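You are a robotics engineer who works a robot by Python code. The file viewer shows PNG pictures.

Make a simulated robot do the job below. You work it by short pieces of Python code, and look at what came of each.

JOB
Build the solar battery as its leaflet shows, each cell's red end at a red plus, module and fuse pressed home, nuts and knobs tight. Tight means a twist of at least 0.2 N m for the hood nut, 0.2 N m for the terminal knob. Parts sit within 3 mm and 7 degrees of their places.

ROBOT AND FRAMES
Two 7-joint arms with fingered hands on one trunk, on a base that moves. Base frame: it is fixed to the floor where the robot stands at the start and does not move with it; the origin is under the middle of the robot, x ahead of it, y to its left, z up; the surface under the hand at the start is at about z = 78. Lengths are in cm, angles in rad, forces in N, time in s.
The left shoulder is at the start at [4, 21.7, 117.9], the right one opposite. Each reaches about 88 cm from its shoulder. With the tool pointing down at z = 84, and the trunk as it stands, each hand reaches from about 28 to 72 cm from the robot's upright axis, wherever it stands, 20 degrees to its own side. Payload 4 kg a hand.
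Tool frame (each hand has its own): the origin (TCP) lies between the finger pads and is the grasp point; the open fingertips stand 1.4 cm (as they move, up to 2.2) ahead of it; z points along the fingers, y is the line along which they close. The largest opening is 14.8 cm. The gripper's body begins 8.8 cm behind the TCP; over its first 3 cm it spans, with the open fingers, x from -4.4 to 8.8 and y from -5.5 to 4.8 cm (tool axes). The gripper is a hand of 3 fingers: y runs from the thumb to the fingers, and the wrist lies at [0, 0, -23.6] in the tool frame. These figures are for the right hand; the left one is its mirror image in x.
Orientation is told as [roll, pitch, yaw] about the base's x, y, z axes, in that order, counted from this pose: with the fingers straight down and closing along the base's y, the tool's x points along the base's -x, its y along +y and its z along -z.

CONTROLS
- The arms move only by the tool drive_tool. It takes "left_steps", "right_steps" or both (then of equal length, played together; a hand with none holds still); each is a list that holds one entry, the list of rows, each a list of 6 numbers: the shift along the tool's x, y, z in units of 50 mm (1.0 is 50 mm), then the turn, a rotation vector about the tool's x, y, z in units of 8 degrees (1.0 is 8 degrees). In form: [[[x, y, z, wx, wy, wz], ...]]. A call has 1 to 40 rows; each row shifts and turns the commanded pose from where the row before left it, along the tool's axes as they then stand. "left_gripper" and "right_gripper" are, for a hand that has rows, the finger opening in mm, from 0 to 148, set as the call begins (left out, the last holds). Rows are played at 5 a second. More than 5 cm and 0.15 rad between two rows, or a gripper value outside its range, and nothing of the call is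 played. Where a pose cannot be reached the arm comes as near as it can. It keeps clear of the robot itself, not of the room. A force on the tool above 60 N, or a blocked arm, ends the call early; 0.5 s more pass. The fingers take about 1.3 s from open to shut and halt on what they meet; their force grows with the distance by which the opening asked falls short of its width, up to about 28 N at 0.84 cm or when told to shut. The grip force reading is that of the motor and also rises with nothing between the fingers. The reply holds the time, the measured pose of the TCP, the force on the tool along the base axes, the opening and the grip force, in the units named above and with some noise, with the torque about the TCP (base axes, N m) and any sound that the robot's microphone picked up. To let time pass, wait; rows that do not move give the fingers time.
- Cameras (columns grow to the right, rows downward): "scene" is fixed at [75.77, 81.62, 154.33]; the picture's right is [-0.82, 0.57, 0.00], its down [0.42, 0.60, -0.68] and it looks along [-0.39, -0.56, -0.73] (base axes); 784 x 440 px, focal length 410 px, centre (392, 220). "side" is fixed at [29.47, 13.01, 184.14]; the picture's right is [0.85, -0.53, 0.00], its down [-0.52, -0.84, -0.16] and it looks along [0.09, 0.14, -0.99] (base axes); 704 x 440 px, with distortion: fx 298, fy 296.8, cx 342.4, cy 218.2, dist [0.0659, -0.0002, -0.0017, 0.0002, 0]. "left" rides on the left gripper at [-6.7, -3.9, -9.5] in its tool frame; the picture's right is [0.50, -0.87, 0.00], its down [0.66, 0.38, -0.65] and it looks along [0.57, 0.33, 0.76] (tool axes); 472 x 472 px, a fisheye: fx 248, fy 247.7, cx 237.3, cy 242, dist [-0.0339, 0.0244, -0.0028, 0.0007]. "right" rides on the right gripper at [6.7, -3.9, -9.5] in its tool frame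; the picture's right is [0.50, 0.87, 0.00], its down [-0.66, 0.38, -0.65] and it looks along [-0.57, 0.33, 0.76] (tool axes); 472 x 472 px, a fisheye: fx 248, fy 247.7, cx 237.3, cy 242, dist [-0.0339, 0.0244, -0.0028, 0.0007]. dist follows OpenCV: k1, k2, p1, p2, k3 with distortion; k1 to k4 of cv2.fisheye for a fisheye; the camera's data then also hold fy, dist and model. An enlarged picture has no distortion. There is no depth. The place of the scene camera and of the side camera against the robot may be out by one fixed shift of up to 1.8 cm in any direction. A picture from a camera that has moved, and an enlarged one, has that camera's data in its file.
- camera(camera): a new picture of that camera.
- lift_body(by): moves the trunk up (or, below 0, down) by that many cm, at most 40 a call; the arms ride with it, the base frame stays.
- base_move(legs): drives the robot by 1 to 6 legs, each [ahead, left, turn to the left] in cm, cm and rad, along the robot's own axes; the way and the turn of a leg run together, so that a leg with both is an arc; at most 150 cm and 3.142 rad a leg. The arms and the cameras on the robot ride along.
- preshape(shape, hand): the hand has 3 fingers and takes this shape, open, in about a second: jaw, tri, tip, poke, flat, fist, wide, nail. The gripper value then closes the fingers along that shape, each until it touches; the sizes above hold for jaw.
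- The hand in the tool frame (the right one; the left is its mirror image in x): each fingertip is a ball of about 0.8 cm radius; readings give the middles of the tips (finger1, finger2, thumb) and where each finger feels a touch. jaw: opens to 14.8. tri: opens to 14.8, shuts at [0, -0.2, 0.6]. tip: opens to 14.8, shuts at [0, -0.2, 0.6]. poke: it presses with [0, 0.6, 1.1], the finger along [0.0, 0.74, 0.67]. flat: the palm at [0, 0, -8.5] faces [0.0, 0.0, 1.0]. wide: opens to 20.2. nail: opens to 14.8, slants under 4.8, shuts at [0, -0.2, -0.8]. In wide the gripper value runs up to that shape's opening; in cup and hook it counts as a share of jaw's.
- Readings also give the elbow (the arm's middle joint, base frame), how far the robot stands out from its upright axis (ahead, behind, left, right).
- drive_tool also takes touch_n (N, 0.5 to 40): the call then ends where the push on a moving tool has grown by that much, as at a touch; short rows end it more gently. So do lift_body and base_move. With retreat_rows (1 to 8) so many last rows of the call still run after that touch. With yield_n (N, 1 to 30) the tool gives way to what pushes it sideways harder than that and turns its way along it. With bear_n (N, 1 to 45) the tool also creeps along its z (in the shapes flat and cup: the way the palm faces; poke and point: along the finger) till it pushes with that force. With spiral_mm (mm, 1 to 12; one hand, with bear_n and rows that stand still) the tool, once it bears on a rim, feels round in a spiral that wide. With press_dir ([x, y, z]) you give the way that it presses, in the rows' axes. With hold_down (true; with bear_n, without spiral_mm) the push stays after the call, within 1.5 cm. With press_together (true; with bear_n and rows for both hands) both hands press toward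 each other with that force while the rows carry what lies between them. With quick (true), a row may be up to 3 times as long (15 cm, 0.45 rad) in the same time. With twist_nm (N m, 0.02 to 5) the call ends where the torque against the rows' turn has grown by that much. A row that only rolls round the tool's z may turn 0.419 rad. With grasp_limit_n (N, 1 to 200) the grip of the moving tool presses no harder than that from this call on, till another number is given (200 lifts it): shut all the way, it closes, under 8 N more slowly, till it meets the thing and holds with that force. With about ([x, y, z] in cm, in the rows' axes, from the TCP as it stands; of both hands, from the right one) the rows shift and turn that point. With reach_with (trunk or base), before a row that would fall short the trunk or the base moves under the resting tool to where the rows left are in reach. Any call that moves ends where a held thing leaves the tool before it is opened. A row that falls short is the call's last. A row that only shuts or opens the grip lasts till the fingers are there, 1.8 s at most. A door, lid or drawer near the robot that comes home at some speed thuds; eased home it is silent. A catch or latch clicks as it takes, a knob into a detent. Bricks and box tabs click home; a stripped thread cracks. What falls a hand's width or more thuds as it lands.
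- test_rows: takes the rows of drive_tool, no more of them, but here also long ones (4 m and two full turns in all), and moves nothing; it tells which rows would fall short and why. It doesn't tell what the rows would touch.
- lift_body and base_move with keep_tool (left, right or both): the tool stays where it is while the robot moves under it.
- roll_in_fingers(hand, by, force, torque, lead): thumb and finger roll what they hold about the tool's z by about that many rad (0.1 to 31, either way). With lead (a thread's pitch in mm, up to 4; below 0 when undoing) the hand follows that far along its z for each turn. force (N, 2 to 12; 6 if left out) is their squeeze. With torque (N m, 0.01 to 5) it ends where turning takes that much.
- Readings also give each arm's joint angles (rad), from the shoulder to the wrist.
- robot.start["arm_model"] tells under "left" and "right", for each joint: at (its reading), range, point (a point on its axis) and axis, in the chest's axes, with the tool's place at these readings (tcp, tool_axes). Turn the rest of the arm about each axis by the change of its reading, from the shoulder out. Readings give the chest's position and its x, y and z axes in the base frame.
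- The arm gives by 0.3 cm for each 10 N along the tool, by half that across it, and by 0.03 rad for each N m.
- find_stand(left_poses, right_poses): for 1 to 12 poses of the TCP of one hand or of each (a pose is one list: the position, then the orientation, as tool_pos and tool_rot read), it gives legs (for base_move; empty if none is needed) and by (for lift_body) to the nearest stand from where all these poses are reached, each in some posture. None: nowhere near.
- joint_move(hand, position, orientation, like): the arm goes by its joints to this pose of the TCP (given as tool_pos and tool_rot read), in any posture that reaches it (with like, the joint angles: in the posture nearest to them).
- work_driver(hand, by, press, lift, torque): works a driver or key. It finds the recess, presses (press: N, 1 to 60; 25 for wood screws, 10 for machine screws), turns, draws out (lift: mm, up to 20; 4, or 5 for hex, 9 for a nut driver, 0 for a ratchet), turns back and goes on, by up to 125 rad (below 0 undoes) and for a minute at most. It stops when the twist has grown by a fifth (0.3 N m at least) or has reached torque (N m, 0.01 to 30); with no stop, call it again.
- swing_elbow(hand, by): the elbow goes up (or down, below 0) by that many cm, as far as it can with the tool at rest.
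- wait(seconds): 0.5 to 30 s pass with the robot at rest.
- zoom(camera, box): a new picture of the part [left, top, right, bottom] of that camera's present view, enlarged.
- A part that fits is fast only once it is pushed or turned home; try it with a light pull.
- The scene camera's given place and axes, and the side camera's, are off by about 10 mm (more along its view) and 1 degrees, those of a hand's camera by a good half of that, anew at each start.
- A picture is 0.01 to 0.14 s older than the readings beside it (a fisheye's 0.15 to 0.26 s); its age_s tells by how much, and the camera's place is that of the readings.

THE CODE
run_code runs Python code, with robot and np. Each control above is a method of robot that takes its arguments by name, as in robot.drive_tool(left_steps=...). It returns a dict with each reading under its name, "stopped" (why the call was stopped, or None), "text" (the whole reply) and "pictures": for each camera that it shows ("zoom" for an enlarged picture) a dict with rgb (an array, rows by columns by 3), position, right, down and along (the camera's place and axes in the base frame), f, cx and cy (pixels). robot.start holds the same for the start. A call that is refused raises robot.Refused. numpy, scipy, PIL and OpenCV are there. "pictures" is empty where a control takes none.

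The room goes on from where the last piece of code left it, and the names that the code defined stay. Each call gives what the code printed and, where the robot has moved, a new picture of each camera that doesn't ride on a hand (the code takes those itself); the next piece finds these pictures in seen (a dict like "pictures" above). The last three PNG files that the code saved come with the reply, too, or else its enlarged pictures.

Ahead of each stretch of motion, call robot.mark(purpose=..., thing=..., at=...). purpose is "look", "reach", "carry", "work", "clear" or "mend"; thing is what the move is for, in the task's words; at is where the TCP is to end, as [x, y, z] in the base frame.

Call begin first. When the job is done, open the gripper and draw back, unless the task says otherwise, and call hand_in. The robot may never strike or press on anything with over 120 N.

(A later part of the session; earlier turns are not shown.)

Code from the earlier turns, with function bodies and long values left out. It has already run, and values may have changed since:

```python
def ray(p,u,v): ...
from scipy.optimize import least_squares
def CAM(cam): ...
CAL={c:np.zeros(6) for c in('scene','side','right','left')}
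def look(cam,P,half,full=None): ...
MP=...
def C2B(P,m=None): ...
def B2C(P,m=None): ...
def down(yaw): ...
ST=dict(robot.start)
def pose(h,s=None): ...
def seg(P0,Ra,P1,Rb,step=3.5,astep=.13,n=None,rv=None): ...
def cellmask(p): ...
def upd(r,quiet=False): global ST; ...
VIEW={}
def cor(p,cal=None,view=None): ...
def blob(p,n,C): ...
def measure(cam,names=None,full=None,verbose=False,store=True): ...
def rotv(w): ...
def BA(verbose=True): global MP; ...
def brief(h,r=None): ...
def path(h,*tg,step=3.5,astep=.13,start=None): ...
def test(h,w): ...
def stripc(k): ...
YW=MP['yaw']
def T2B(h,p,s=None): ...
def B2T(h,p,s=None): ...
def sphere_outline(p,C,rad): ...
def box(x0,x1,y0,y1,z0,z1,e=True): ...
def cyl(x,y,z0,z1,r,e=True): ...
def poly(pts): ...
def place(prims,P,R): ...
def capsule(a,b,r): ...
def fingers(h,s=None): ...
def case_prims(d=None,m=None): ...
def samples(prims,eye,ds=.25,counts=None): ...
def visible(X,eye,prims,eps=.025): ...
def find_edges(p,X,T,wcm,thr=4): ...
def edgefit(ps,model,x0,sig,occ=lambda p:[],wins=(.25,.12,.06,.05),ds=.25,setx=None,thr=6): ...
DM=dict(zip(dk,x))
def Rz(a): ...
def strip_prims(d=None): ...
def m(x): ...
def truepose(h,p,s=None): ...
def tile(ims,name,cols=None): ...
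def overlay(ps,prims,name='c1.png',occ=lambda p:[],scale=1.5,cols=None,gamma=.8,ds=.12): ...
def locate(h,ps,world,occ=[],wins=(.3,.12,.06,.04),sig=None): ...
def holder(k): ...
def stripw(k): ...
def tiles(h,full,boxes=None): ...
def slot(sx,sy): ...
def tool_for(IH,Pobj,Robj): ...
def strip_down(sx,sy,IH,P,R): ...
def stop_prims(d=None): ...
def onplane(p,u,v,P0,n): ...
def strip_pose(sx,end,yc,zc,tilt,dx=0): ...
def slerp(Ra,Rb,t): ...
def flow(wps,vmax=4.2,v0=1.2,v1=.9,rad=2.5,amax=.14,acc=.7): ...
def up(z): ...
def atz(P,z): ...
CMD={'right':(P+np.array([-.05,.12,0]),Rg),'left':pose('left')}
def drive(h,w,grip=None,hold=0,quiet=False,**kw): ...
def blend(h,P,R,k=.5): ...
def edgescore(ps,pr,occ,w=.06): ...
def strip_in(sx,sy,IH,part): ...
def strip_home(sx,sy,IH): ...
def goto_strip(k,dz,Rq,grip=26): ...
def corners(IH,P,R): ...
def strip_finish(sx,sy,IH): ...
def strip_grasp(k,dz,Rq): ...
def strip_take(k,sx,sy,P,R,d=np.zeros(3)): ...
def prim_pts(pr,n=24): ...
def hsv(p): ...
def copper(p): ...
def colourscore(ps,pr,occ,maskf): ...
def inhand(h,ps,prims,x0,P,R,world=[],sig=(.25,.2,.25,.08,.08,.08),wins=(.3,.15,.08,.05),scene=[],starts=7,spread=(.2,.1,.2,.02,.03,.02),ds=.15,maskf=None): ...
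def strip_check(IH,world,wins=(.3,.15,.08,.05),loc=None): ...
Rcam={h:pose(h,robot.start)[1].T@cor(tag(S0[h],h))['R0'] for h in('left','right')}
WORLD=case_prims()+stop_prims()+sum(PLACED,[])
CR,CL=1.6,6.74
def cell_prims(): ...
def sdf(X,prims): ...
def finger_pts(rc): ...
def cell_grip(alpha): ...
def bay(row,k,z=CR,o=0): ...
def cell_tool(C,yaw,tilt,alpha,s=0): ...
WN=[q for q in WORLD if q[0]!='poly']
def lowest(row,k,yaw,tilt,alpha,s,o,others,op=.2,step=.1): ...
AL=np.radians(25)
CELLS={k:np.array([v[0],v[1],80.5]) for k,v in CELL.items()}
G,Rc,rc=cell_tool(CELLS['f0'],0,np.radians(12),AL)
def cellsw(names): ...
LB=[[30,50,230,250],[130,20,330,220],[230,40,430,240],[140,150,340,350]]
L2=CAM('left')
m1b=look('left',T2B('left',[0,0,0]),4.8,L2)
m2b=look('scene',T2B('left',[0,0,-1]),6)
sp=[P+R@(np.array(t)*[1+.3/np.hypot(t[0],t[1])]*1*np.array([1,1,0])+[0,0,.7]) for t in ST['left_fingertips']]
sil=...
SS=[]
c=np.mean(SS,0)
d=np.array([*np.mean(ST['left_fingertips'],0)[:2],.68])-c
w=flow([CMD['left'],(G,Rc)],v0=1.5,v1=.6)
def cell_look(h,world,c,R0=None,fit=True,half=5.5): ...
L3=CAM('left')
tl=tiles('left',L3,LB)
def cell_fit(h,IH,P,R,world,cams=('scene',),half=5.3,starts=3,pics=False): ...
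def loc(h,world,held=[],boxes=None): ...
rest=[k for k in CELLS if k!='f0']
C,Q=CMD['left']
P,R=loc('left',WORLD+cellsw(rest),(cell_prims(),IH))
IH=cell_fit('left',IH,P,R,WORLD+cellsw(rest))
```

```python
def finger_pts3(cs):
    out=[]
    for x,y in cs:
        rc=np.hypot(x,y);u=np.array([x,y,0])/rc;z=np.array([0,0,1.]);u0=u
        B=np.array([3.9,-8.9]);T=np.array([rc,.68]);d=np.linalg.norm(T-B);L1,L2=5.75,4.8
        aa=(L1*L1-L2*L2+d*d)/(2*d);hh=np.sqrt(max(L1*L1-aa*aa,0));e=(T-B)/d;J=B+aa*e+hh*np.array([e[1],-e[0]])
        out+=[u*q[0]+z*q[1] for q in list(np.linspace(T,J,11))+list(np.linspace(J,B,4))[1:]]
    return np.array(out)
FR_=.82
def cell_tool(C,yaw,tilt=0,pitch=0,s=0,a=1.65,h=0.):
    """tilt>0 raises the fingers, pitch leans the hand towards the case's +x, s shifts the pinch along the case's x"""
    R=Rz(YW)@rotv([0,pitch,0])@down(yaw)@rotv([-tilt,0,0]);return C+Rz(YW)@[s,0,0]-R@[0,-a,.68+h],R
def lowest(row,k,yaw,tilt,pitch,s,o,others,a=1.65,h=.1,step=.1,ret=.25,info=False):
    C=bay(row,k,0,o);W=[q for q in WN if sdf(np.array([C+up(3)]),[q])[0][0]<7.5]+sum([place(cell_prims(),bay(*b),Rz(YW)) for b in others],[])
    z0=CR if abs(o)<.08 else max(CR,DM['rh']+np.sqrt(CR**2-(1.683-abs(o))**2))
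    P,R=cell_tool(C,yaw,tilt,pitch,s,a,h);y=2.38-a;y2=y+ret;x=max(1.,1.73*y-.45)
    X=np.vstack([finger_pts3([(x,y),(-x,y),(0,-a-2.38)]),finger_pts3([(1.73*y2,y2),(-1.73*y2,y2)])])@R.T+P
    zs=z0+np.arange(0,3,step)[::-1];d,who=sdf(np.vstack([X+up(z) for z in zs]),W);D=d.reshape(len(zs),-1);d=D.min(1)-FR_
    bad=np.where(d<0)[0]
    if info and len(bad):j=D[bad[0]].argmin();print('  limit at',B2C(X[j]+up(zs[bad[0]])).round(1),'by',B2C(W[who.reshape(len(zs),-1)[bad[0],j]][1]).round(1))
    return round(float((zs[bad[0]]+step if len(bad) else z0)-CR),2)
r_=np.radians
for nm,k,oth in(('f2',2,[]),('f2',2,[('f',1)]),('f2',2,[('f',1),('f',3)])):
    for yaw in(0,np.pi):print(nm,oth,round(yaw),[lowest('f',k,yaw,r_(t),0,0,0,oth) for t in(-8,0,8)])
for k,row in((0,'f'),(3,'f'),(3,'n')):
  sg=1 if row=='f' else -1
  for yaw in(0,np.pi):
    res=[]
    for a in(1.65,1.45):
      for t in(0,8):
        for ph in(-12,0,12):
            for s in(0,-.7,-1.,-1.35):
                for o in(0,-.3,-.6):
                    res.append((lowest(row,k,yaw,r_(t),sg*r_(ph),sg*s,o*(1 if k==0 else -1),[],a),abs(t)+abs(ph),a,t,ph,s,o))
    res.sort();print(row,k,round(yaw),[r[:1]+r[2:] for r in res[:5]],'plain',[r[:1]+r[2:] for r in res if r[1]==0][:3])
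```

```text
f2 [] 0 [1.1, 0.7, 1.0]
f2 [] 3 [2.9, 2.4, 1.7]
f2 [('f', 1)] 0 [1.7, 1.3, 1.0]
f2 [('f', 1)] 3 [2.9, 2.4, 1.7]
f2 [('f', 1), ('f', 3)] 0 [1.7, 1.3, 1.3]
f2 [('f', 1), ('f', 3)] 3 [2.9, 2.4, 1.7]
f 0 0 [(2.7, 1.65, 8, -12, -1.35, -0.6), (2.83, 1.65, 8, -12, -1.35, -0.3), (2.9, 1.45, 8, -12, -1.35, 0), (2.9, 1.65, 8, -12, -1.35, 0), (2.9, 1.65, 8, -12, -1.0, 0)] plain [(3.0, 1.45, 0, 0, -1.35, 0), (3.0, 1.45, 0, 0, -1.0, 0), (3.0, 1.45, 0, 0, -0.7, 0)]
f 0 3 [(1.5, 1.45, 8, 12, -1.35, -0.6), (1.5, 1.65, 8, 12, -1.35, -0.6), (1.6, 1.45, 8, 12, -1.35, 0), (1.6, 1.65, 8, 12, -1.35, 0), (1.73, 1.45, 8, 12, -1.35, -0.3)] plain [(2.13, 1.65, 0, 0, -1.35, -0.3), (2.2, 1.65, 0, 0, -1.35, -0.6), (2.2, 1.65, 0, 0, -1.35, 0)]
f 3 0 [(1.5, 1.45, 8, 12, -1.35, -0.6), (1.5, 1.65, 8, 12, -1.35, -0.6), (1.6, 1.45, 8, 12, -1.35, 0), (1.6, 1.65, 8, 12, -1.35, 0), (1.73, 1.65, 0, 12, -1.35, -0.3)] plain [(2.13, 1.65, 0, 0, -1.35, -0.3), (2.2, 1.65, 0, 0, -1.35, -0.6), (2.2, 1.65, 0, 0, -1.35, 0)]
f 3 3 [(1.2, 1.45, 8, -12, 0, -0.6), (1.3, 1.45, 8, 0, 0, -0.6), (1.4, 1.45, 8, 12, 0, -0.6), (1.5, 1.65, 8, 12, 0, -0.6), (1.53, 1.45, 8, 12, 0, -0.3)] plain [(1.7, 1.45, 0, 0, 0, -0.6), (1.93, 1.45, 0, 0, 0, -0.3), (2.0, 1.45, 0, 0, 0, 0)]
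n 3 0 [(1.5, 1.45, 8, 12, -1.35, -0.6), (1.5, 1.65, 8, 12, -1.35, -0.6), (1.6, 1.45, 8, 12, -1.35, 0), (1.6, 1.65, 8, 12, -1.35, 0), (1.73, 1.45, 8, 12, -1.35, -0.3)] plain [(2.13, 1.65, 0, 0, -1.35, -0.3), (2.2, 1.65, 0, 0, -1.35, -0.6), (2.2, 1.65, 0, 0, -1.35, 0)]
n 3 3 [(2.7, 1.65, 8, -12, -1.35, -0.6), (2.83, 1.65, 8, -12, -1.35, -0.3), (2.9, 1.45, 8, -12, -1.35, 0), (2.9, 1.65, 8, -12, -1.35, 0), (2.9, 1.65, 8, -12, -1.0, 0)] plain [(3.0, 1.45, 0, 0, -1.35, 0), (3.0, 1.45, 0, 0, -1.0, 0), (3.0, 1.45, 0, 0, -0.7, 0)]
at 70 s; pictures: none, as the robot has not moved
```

```python
for k,row,yaws in((0,'f',(np.pi,0)),(3,'f',(np.pi,))):
  sg=1 if row=='f' else -1
  for yaw in yaws:
    res=[]
    for a in(1.65,1.45,1.25,1.1):
      for t in(-24,-16,-8,0,8,16,24):
        for ph in(0,10):
            for s in(.35,0,-.35,-.7,-1.1):
                for o in(0,-.6,-.9,-1.2):
                    res.append((lowest(row,k,yaw,r_(t),sg*r_(ph),sg*s,o*(1 if k==0 else -1),[],a),abs(s),abs(t)+abs(ph),a,t,ph,s,o))
    res.sort();print(row,k,round(yaw),[r[:1]+r[3:] for r in res[:10]],'\n   o=0',[r[:1]+r[3:] for r in res if r[-1]==0][:5])
```

```text
f 0 3 [(1.45, 1.65, -16, 0, 0, -1.2), (1.45, 1.65, -16, 10, -0.35, -1.2), (1.55, 1.45, -16, 0, 0, -1.2), (1.55, 1.65, -8, 0, 0.35, -1.2), (1.55, 1.65, -16, 0, -0.35, -1.2), (1.55, 1.65, -8, 10, -0.7, -1.2), (1.55, 1.65, 8, 0, -1.1, -1.2), (1.62, 1.65, -24, 0, 0, -0.9), (1.62, 1.65, -16, 0, 0.35, -0.9), (1.62, 1.65, -16, 10, -0.7, -0.9)] 
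   o=0 [(2.4, 1.65, -24, 0, -0.35, 0), (2.4, 1.65, -24, 10, -0.7, 0), (2.4, 1.65, -8, 0, -1.1, 0), (2.5, 1.65, -24, 0, -0.7, 0), (2.5, 1.65, -16, 10, -1.1, 0)]
f 0 0 [(1.45, 1.25, 24, 10, 0.35, -1.2), (1.55, 1.1, 24, 0, 0.35, -1.2), (1.65, 1.1, 24, 10, 0.35, -1.2), (2.05, 1.65, 24, 0, -0.7, -1.2), (2.45, 1.65, 24, 10, -1.1, -1.2), (2.55, 1.65, 24, 0, -1.1, -1.2), (2.62, 1.65, 24, 0, -1.1, -0.9), (2.85, 1.65, 24, 0, -0.35, -1.2), (2.85, 1.45, 24, 0, -0.7, -1.2), (2.95, 1.45, 24, 10, -1.1, -1.2)] 
   o=0 [(3.0, 1.1, 0, 0, 0, 0), (3.0, 1.25, 0, 0, 0, 0), (3.0, 1.45, 0, 0, 0, 0), (3.0, 1.65, 0, 0, 0, 0), (3.0, 1.1, -8, 0, 0, 0)]
f 3 3 [(1.0, 1.25, 8, 0, 0, 0), (1.0, 1.1, 8, 0, 0.35, 0), (1.1, 1.25, 8, 0, 0, -0.6), (1.1, 1.25, 0, 10, -0.35, -0.6), (1.1, 1.25, 8, 10, -0.35, -0.6), (1.2, 1.25, 0, 0, 0, -0.6), (1.2, 1.1, 8, 0, 0, -0.6), (1.2, 1.1, 8, 0, 0, 0), (1.3, 1.45, 8, 0, 0, -0.6), (1.3, 1.1, 16, 10, 0, 0)] 
   o=0 [(1.0, 1.25, 8, 0, 0, 0), (1.0, 1.1, 8, 0, 0.35, 0), (1.2, 1.1, 8, 0, 0, 0), (1.3, 1.1, 16, 10, 0, 0), (1.3, 1.25, 16, 10, 0, 0)]
at 70 s; pictures: none, as the robot has not moved
```

```python
CMD['left']=(P,R)
G,Rc=cell_tool(CELLS['f0'],0,r_(8),a=1.2,h=0.)
robot.mark(purpose='mend',thing='cell',at=list(map(float,G)))
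w=[(P,R),(P+up(.2),R),(atz(G,P[2]+.2),Rc),(atz(G,P[2]+.1),Rc)];w+=seg(*w[-1],G,Rc,step=.8)
drive('left',w,grip=53,hold=2)
P,R=loc('left',WORLD+cellsw(CELLS));blend('left',P,R,.8);print('cell in tool',R.T@(CELLS['f0']-P))
IH=cell_fit('left',(R.T@(CELLS['f0']-P),R.T@Rz(YW)),P,R,WORLD+cellsw(rest))
```

```text
left t 72.0 pos [50.29, 41.26, 81.31] rot [0.141, -0.002, -0.029] F [-0.2, -1.1, -0.8] T [0.0, 0.02, -0.01] open 5.32 grip 0.1 stopped None
    left_mean force: [-0.32, -0.52, 0.17]
    left_fingertips: [[-3.03, 1.7, 0.59], [3.05, 1.72, 0.64], [-0.02, -3.53, 0.57]]
    left_touch: [-, -, [0.02, -2.82, 0.59]]
    left_joint angles: [1.56, 0.635, -1.983, 1.698, -2.157, 1.518, -0.935]
    left joints allow a turn about the tool's z of: [2.094, -4.363]
    err [ 0.1  -0.03 -0.03] [ 0.001 -0.002 -0.001] rows 8
located [50.253 41.246 81.341] [ 0.141  0.001 -0.03 ] vs reading [-0.04 -0.01  0.03] n 946 inl 0.74 sd [0.007 0.009 0.005]
true - cmd [ 0.07 -0.05  0.  ] [ 0.002  0.001 -0.002]
cell in tool [ 0.066 -1.156  0.686]
in hand [ 0.083 -1.075  0.727] deg [ 0.   -0.56  0.37] n 261 scores [1.79, 1.79, 1.79, 1.79, 1.79, 1.75] sd [0.008 0.004 0.009] [0.06 0.17 0.11]
cell in case [ 3.37 16.6   1.11] yaw -0.4 pitch 0.5
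at 72 s; pictures: scene, side, c1.png
```

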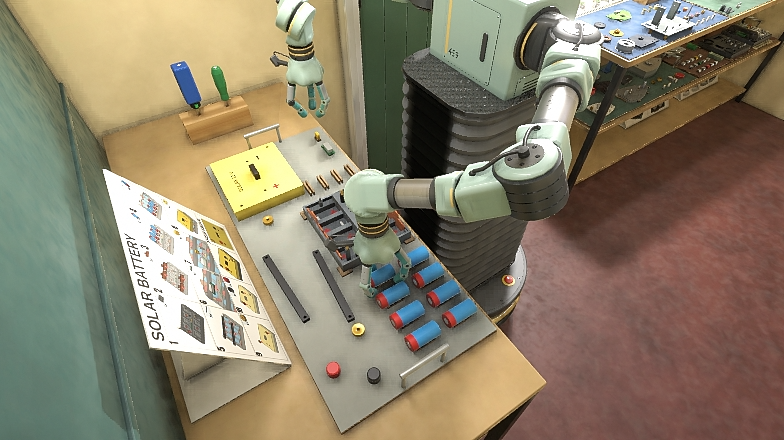

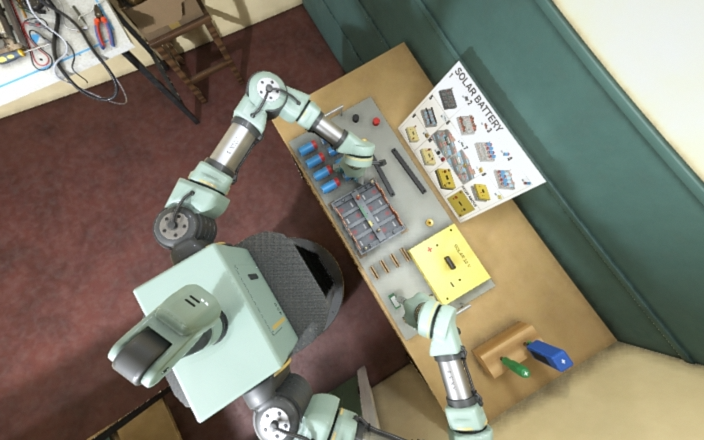

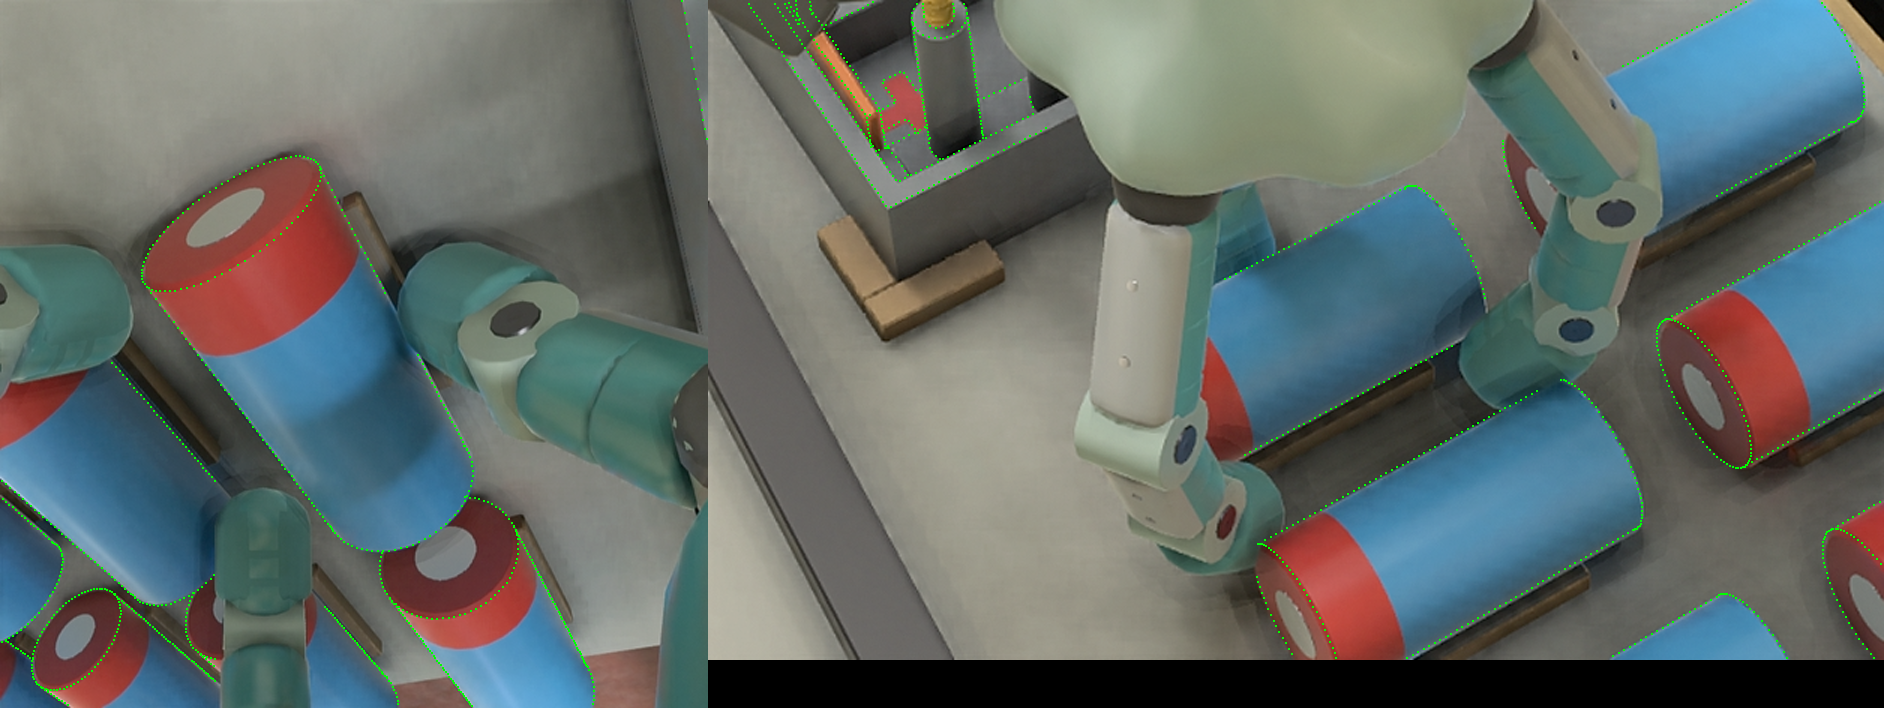

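```python
drive('left',[CMD['left']],grip=0,hold=1,grasp_limit_n=10)
P,R=loc('left',WORLD+cellsw(rest),(cell_prims(),IH));IH=cell_fit('left',IH,P,R,WORLD+cellsw(rest))
```

```text
left t 73.7 pos [50.29, 41.31, 81.28] rot [0.143, 0.0, -0.029] F [-0.6, 0.2, -0.2] T [0.0, 0.03, -0.03] open 3.59 grip 0.0 stopped None
    left_mean force: [-0.13, -0.54, 0.23]
    left_fingertips: [[-1.8, 1.07, 0.59], [1.44, 0.91, 0.74], [-0.06, -3.56, 0.72]]
    left_touch: [-, [1.39, 0.21, 0.65], [0.06, -2.91, 0.73]]
    left_joint angles: [1.56, 0.635, -1.983, 1.698, -2.159, 1.518, -0.935]
    left joints allow a turn about the tool's z of: [2.094, -4.363]
    err [ 0.05  0.05 -0.06] [ 0.002 -0.001  0.001] rows 1
located [50.266 41.305 81.25 ] [ 0.143  0.001 -0.03 ] vs reading [-0.02 -0.   -0.03] n 719 inl 0.75 sd [0.009 0.011 0.006]
in hand [ 0.084 -1.18   0.671] deg [-0.    1.79 -0.64] n 207 scores [1.76, 1.76, 1.76, 1.74, 1.74, 1.71] sd [0.01  0.005 0.012] [0.06 0.2  0.12]
cell in case [ 3.38 16.55  1.06] yaw 0.5 pitch -1.2
at 74 s; pictures: scene, side, c1.png
```

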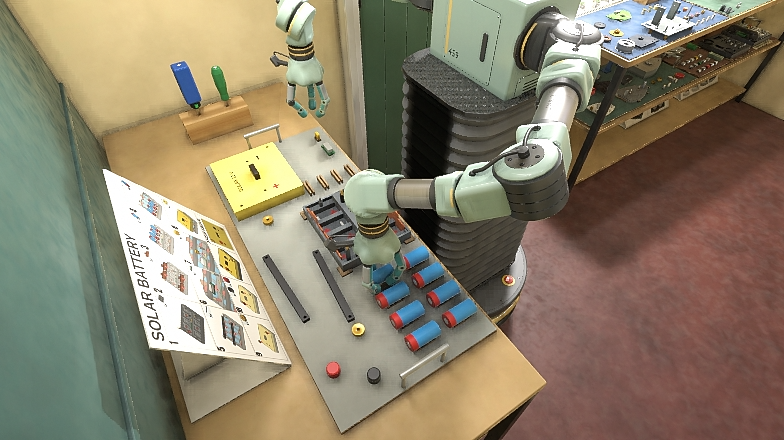

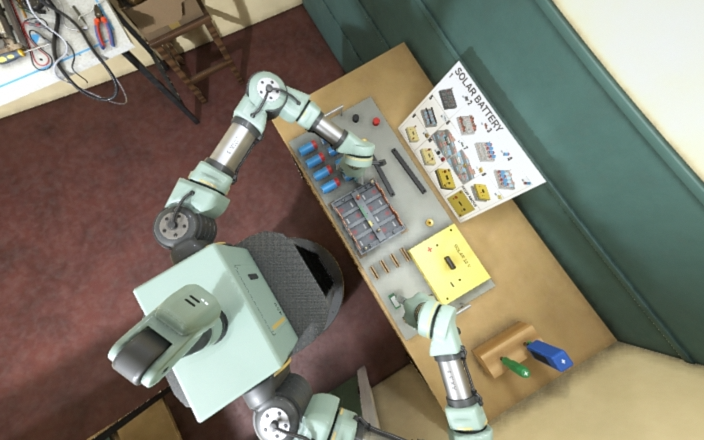

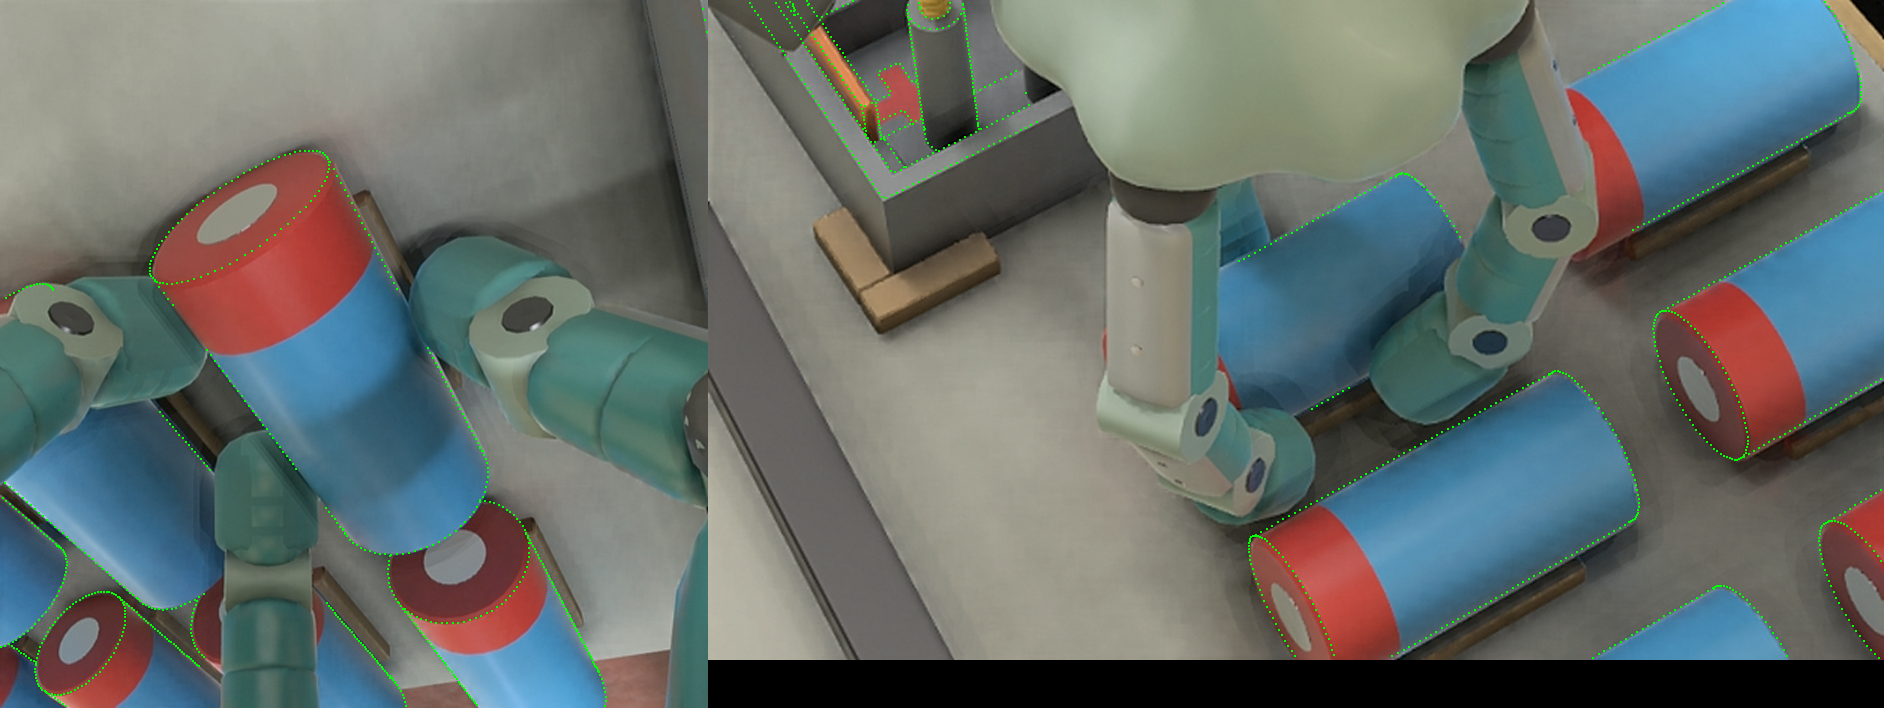

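```python
r=upd(robot.wait(seconds=1.0),True);brief('left')
```

```text
left t 74.7 pos [50.29, 41.35, 81.28] rot [0.143, -0.002, -0.027] F [-0.4, 0.5, -0.2] T [0.0, 0.02, 0.02] open 3.25 grip 10.1 stopped None
    left_mean force: [-0.09, 1.03, 0.07]
    left_fingertips: [[-1.06, 0.67, 0.27], [0.3, 0.66, 0.47], [-0.06, -3.56, 0.72]]
    left_touch: [[-0.71, 0.37, 0.27], [0.19, 0.31, 0.44], [-0.17, -2.99, 0.56]]
    left_joint angles: [1.56, 0.635, -1.983, 1.698, -2.159, 1.518, -0.935]
at 75 s; pictures: scene, side
```

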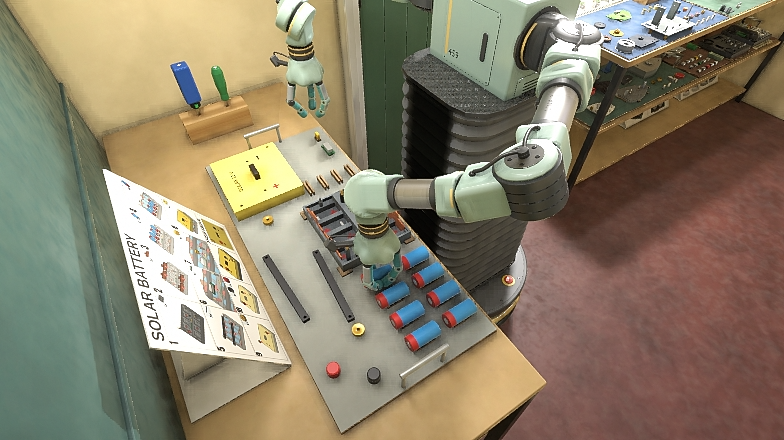

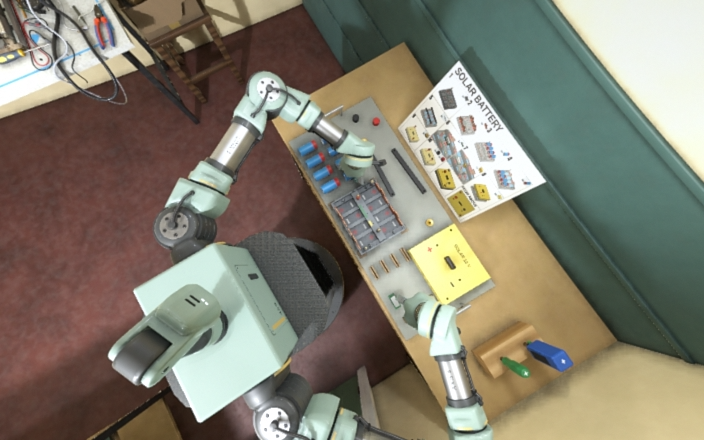

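```python
robot.mark(purpose='carry',thing='cell',at=list(map(float,cell_tool(bay('f',2,2.5),0,r_(8),a=1.2)[0])))
C,Q=CMD['left']
drive('left',[(C,Q),(C+up(.3),Q),(C+up(.8),Q),(C+up(1.5),Q)],hold=2)
P,R=loc('left',WORLD+cellsw(rest),(cell_prims(),IH));IH=cell_fit('left',IH,P,R,WORLD+cellsw(rest))
```

```text
left t 75.9 pos [50.35, 41.13, 82.8] rot [0.143, 0.0, -0.029] F [0.2, -0.3, -1.3] T [0.01, -0.01, -0.01] open 3.19 grip 9.8 stopped None
    left_mean force: [-0.18, -0.21, -0.92]
    left_fingertips: [[-1.03, 0.68, 0.25], [0.3, 0.59, 0.48], [-0.06, -3.56, 0.72]]
    left_touch: [[-0.72, 0.16, 0.37], [0.28, 0.14, 0.4], [0.03, -3.11, 0.62]]
    left_joint angles: [1.593, 0.642, -1.979, 1.717, -2.143, 1.543, -0.946]
    left joints allow a turn about the tool's z of: [2.094, -4.363]
    err [ 0.11 -0.13 -0.04] [ 0.002 -0.001  0.001] rows 5
located [50.298 41.22  82.563] [ 0.141 -0.001 -0.029] vs reading [-0.05  0.09 -0.24] n 883 inl 0.8 sd [0.007 0.011 0.005]
in hand [-0.144 -1.37   0.274] deg [ 0.   -2.39  6.  ] n 165 scores [1.58, 1.35, 1.19, 1.14, 1.13, 0.96] sd [0.008 0.006 0.013] [0.06 0.21 0.13]
cell in case [ 3.65 16.22  2.74] yaw -5.7 pitch 0.4
at 76 s; pictures: scene, side, c1.png
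```

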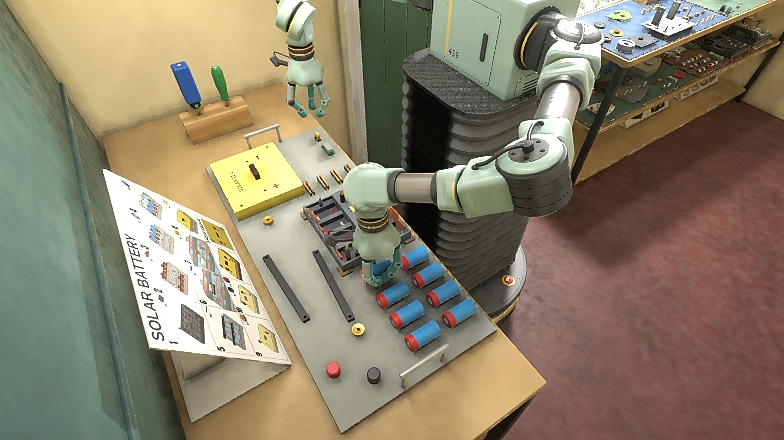

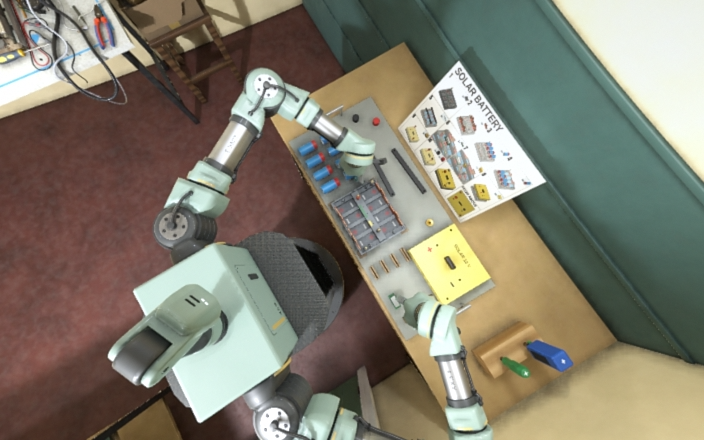

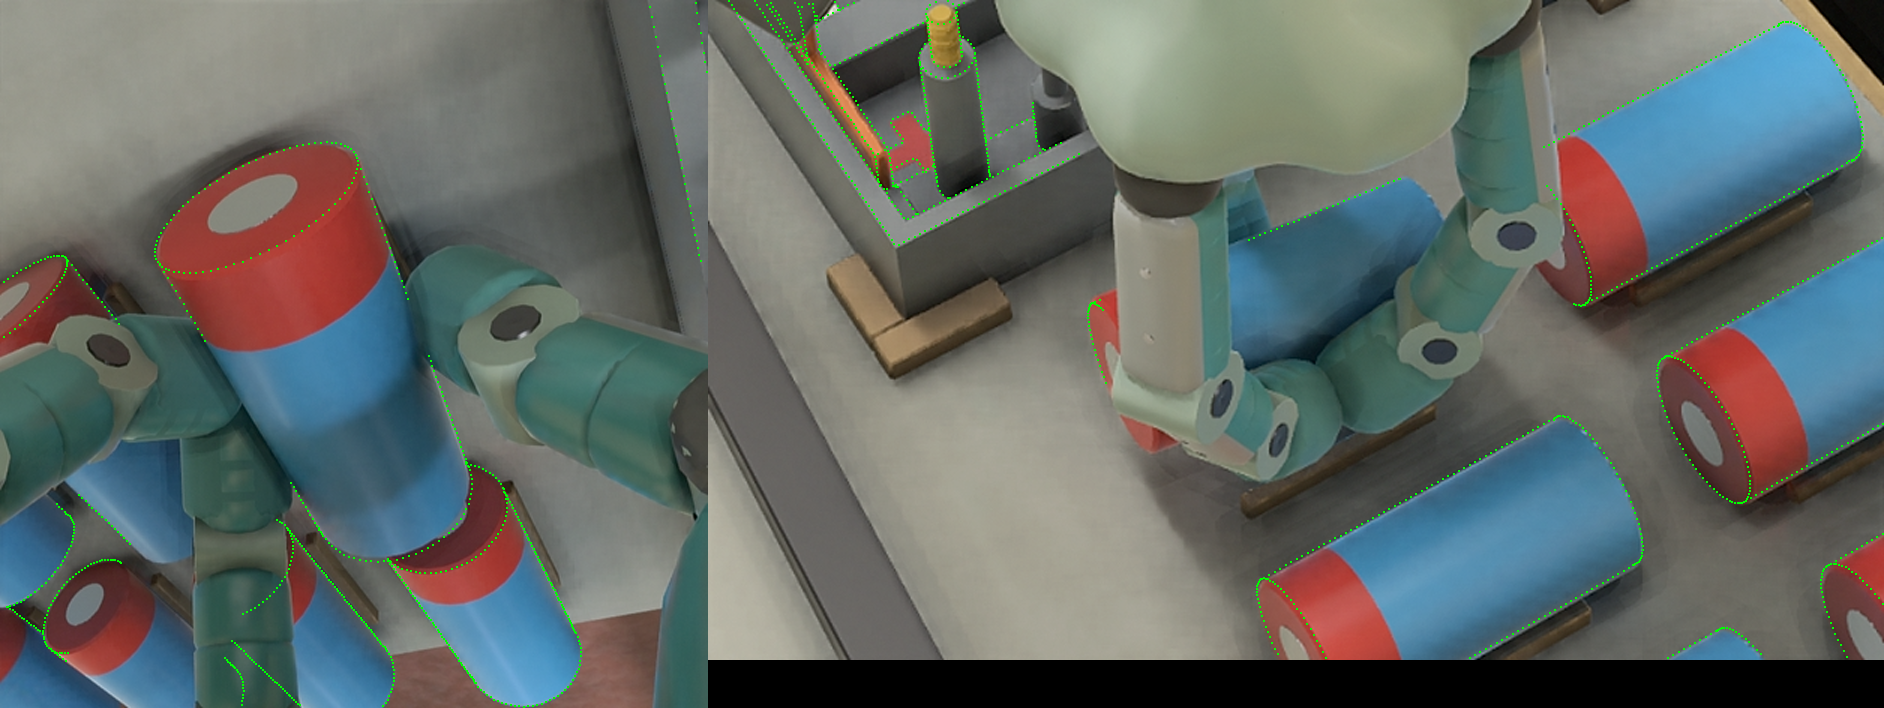

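```python
def level_tool(IH,C,Rnom):
    """tool pose near Rnom that puts the held cell at C, its axis along the case's x"""
    ax=Rnom@IH[1][:,0];t=Rz(YW)[:,0]*np.sign(ax@Rz(YW)[:,0]);v=np.cross(ax,t)
    R=rotv(v/max(np.linalg.norm(v),1e-9)*np.arcsin(min(1,np.linalg.norm(v))))@Rnom
    return C-R@IH[0],R
Tg,Rt=level_tool(IH,bay('f',2,6.5),Rc)
C,Q=CMD['left'];zc=89.3
w=flow([(C,Q),(atz(C,zc),Q),(atz(Tg,zc),Rt),(Tg,Rt)],v0=1,v1=.7,vmax=3.5)
if test('left',w):drive('left',w,hold=2)
INBAY=[]
def wcells():return WORLD+cellsw(rest)+sum([place(cell_prims(),bay(*b),Rz(YW)) for b in INBAY],[])
P,R=loc('left',wcells(),(cell_prims(),IH));IH=cell_fit('left',IH,P,R,wcells());blend('left',P,R,.6);
```

```text
every row is in reach
left t 78.7 pos [50.83, 22.65, 86.47] rot [0.141, 0.004, 0.066] F [-0.2, -1.1, -1.5] T [0.05, -0.01, 0.03] open 3.31 grip 10.0 stopped None
    left_mean force: [-0.03, -0.15, -1.48]
    left_fingertips: [[-1.06, 0.45, 0.23], [0.3, 0.59, 0.48], [-0.01, -3.77, 0.61]]
    left_touch: [[-0.87, 0.0, 0.26], [0.25, 0.15, 0.42], [-0.14, -3.06, 0.59]]
    left_joint angles: [1.606, 0.204, -1.885, 1.504, -2.054, 1.682, -0.721]
    left joints allow a turn about the tool's z of: [2.269, -4.189]
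    err [ 0.05 -0.01  0.15] [ 0.001 -0.003 -0.006] rows 12
located [50.905 22.688 86.372] [0.14  0.006 0.066] vs reading [ 0.07  0.04 -0.1 ] n 1787 inl 0.68 sd [0.009 0.01  0.004]
in hand [-0.208 -1.578  0.444] deg [ 0.   -1.39 -0.37] n 196 scores [1.83, 1.82, 1.8, 1.48, 1.28, 1.09] sd [0.008 0.005 0.009] [0.06 0.15 0.11]
cell in case [ 4.96 -2.45  6.35] yaw -0.1 pitch 1.5
true - cmd [0.12 0.03 0.05] [-0.    -0.001 -0.005]
at 79 s; pictures: scene, side, c1.png
```

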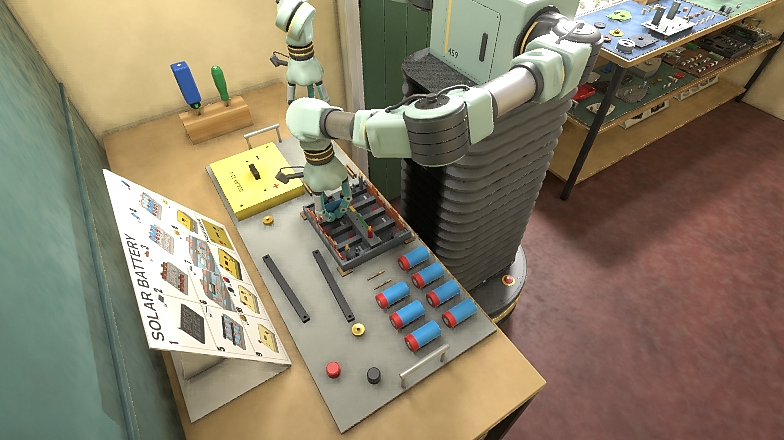

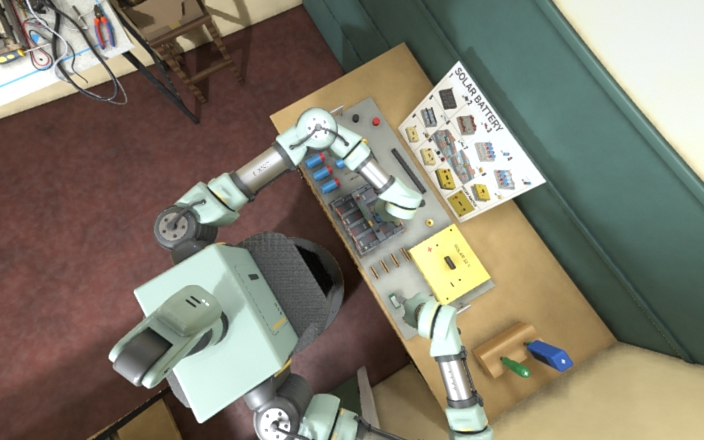

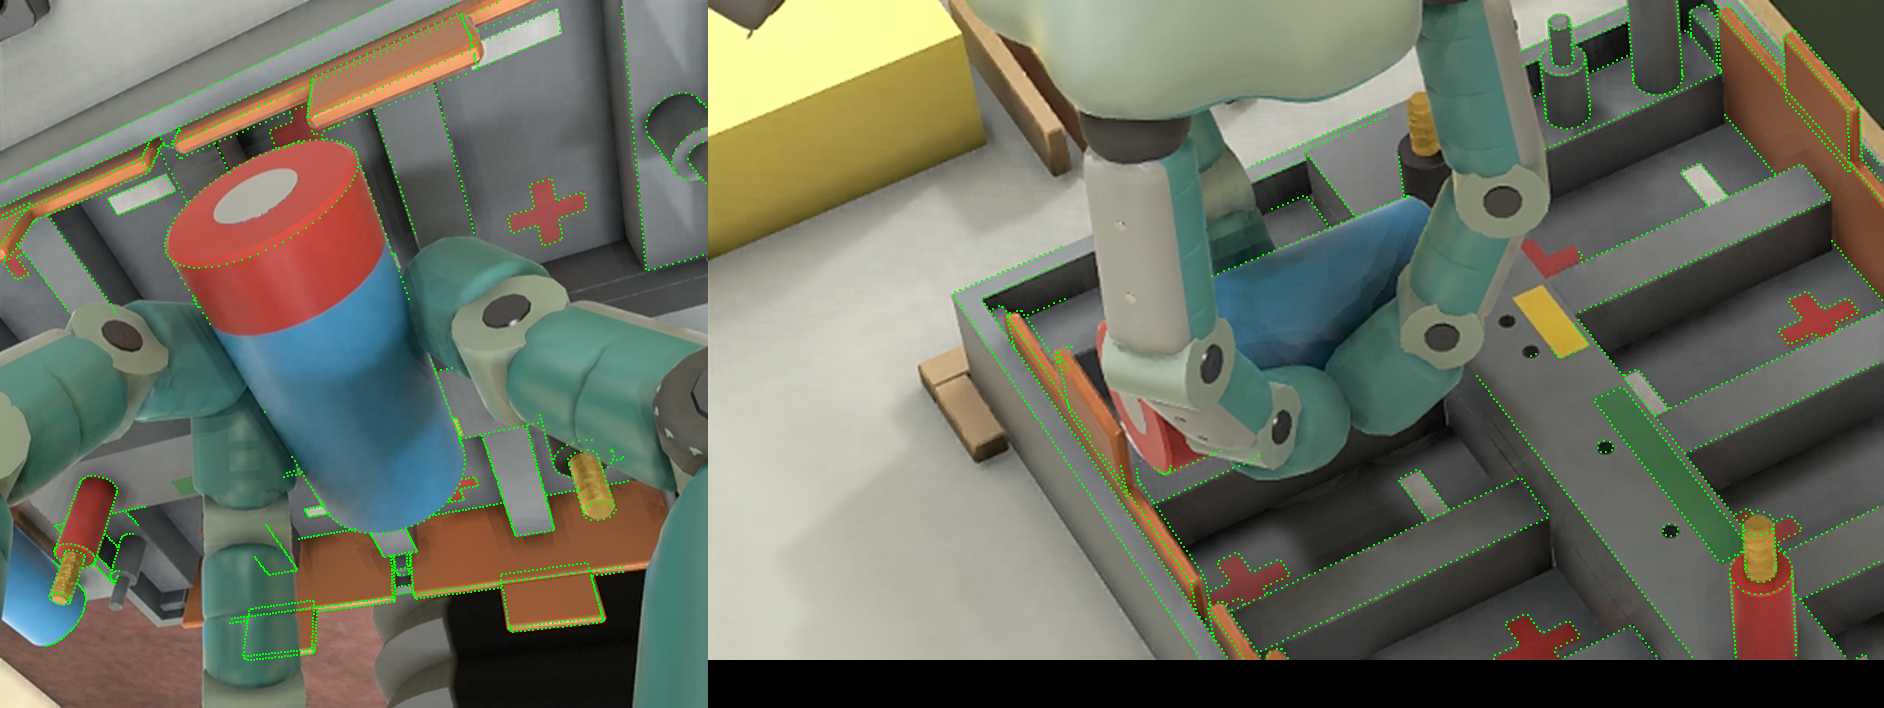

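```python
def cell_down(row,k,Rnom,zs,o=0,x=4.76,touch=2.5):
    w=[CMD['left']]
    for z in zs:
        C=C2B([(1 if row=='f' else -1)*x,(1.5-k)*MP['pit']+o,z]);w+=seg(*w[-1],*level_tool(IH,C,Rnom),step=1.)
    return drive('left',w,touch_n=touch)
Rn=down(YW)@rotv([-r_(2),0,0])
cell_down('f',2,Rn,[5.5,4.8,4.2,3.5,2.9,2.5,2.3])
P,R=loc('left',wcells(),(cell_prims(),IH));IH=cell_fit('left',IH,P,R,wcells());blend('left',P,R,.6);
```

```text
left t 81.2 pos [50.68, 22.79, 82.71] rot [0.04, 0.037, 0.07] F [-0.3, 0.4, -0.2] T [0.01, -0.02, -0.02] open 3.31 grip 9.8 stopped stopped in row 8 (left hand): the force on the tool changed by as much as was asked; the commanded pose now lies on the row's line, as far along as the tool got
    left_fingertips: [[-1.14, 0.53, 0.4], [0.3, 0.59, 0.48], [0.03, -3.55, 0.6]]
    left_touch: [[-0.96, 0.05, 0.43], [0.28, 0.09, 0.46], [-0.08, -3.2, 0.62]]
    left_joint angles: [1.508, 0.267, -1.848, 1.497, -2.053, 1.569, -0.724]
    left joints allow a turn about the tool's z of: [2.269, -4.189]
    stopped in row 8 (left hand): the force on the tool changed by as much as was asked; the commanded pose now lies on the row's line, as far along as the tool got
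    err [-0.05 -0.11  0.  ] [ 0.003 -0.005  0.005] rows 8
located [50.731 22.768 82.685] [0.035 0.037 0.068] vs reading [ 0.05 -0.02 -0.03] n 1181 inl 0.75 sd [0.011 0.009 0.006]
in hand [-0.27  -1.439  0.562] deg [-0.    0.8   0.58] n 126 scores [1.81, 1.81, 1.81, 1.62, 1.52, 1.44] sd [0.017 0.006 0.015] [0.06 0.23 0.14]
cell in case [ 4.82 -2.29  2.7 ] yaw -0.4 pitch -0.5
true - cmd [ 0.   -0.13 -0.02] [-0.002 -0.005  0.003]
at 81 s; pictures: scene, side, c1.png
```

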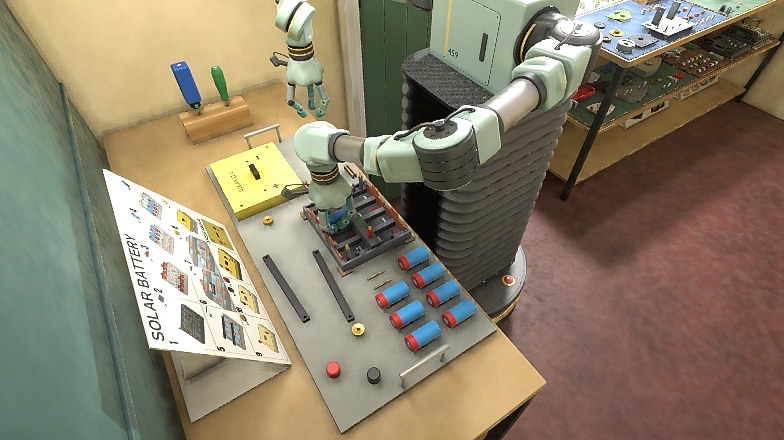

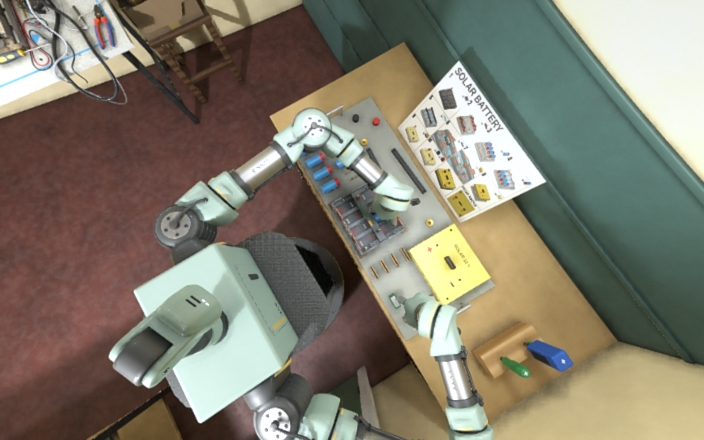

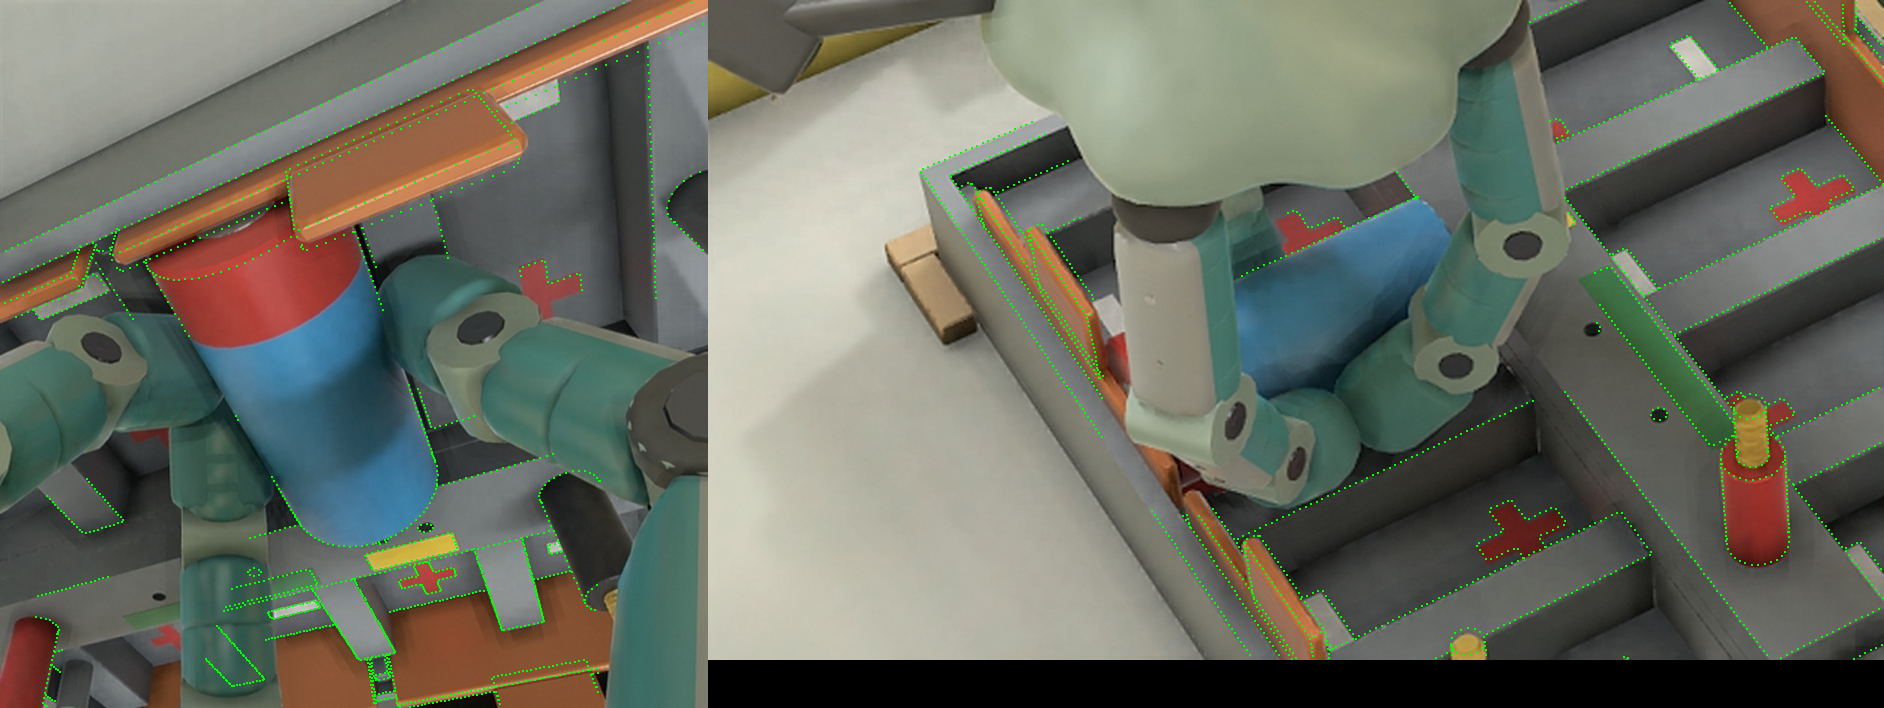

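```python
robot.mark(purpose='clear',thing='cell',at=list(map(float,CMD['left'][0]+up(5))))
drive('left',[CMD['left']],grip=37,hold=2)
P,R=loc('left',wcells()+place(cell_prims(),bay('f',2),Rz(YW)));
def cell_seated(h,row,k,P,R):
    return cell_fit(h,(R.T@(bay(row,k)-P),R.T@Rz(YW)),P,R,wcells())
cell_seated('left','f',2,P,R);
```

```text
left t 82.2 pos [50.69, 22.76, 82.72] rot [0.04, 0.037, 0.07] F [-1.6, -0.2, 1.8] T [0.01, -0.01, -0.02] open 3.74 grip 0.0 stopped None
    left_mean force: [0.03, 0.11, 0.05]
    left_fingertips: [[-1.36, 0.8, 0.4], [0.45, 0.66, 0.53], [-0.01, -3.79, 0.56]]
    left_touch: [-, -, [-0.49, -4.12, 1.5]]
    left_joint angles: [1.508, 0.265, -1.85, 1.496, -2.053, 1.571, -0.724]
    left joints allow a turn about the tool's z of: [2.269, -4.189]
    err [-0.04 -0.06  0.03] [ 0.005 -0.001  0.003] rows 2
located [50.738 22.752 82.72 ] [0.037 0.038 0.067] vs reading [ 0.05 -0.01 -0.  ] n 1362 inl 0.72 sd [0.01  0.008 0.006]
in hand [-0.299 -1.433  1.779] deg [-0.   -0.63  0.18] n 117 scores [1.88, 1.88, 1.88, 1.87, 1.87, 1.55] sd [0.016 0.007 0.017] [0.06 0.24 0.16]
cell in case [ 4.8  -2.25  1.52] yaw -0.2 pitch 0.6
at 82 s; pictures: scene, side, c1.png
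```

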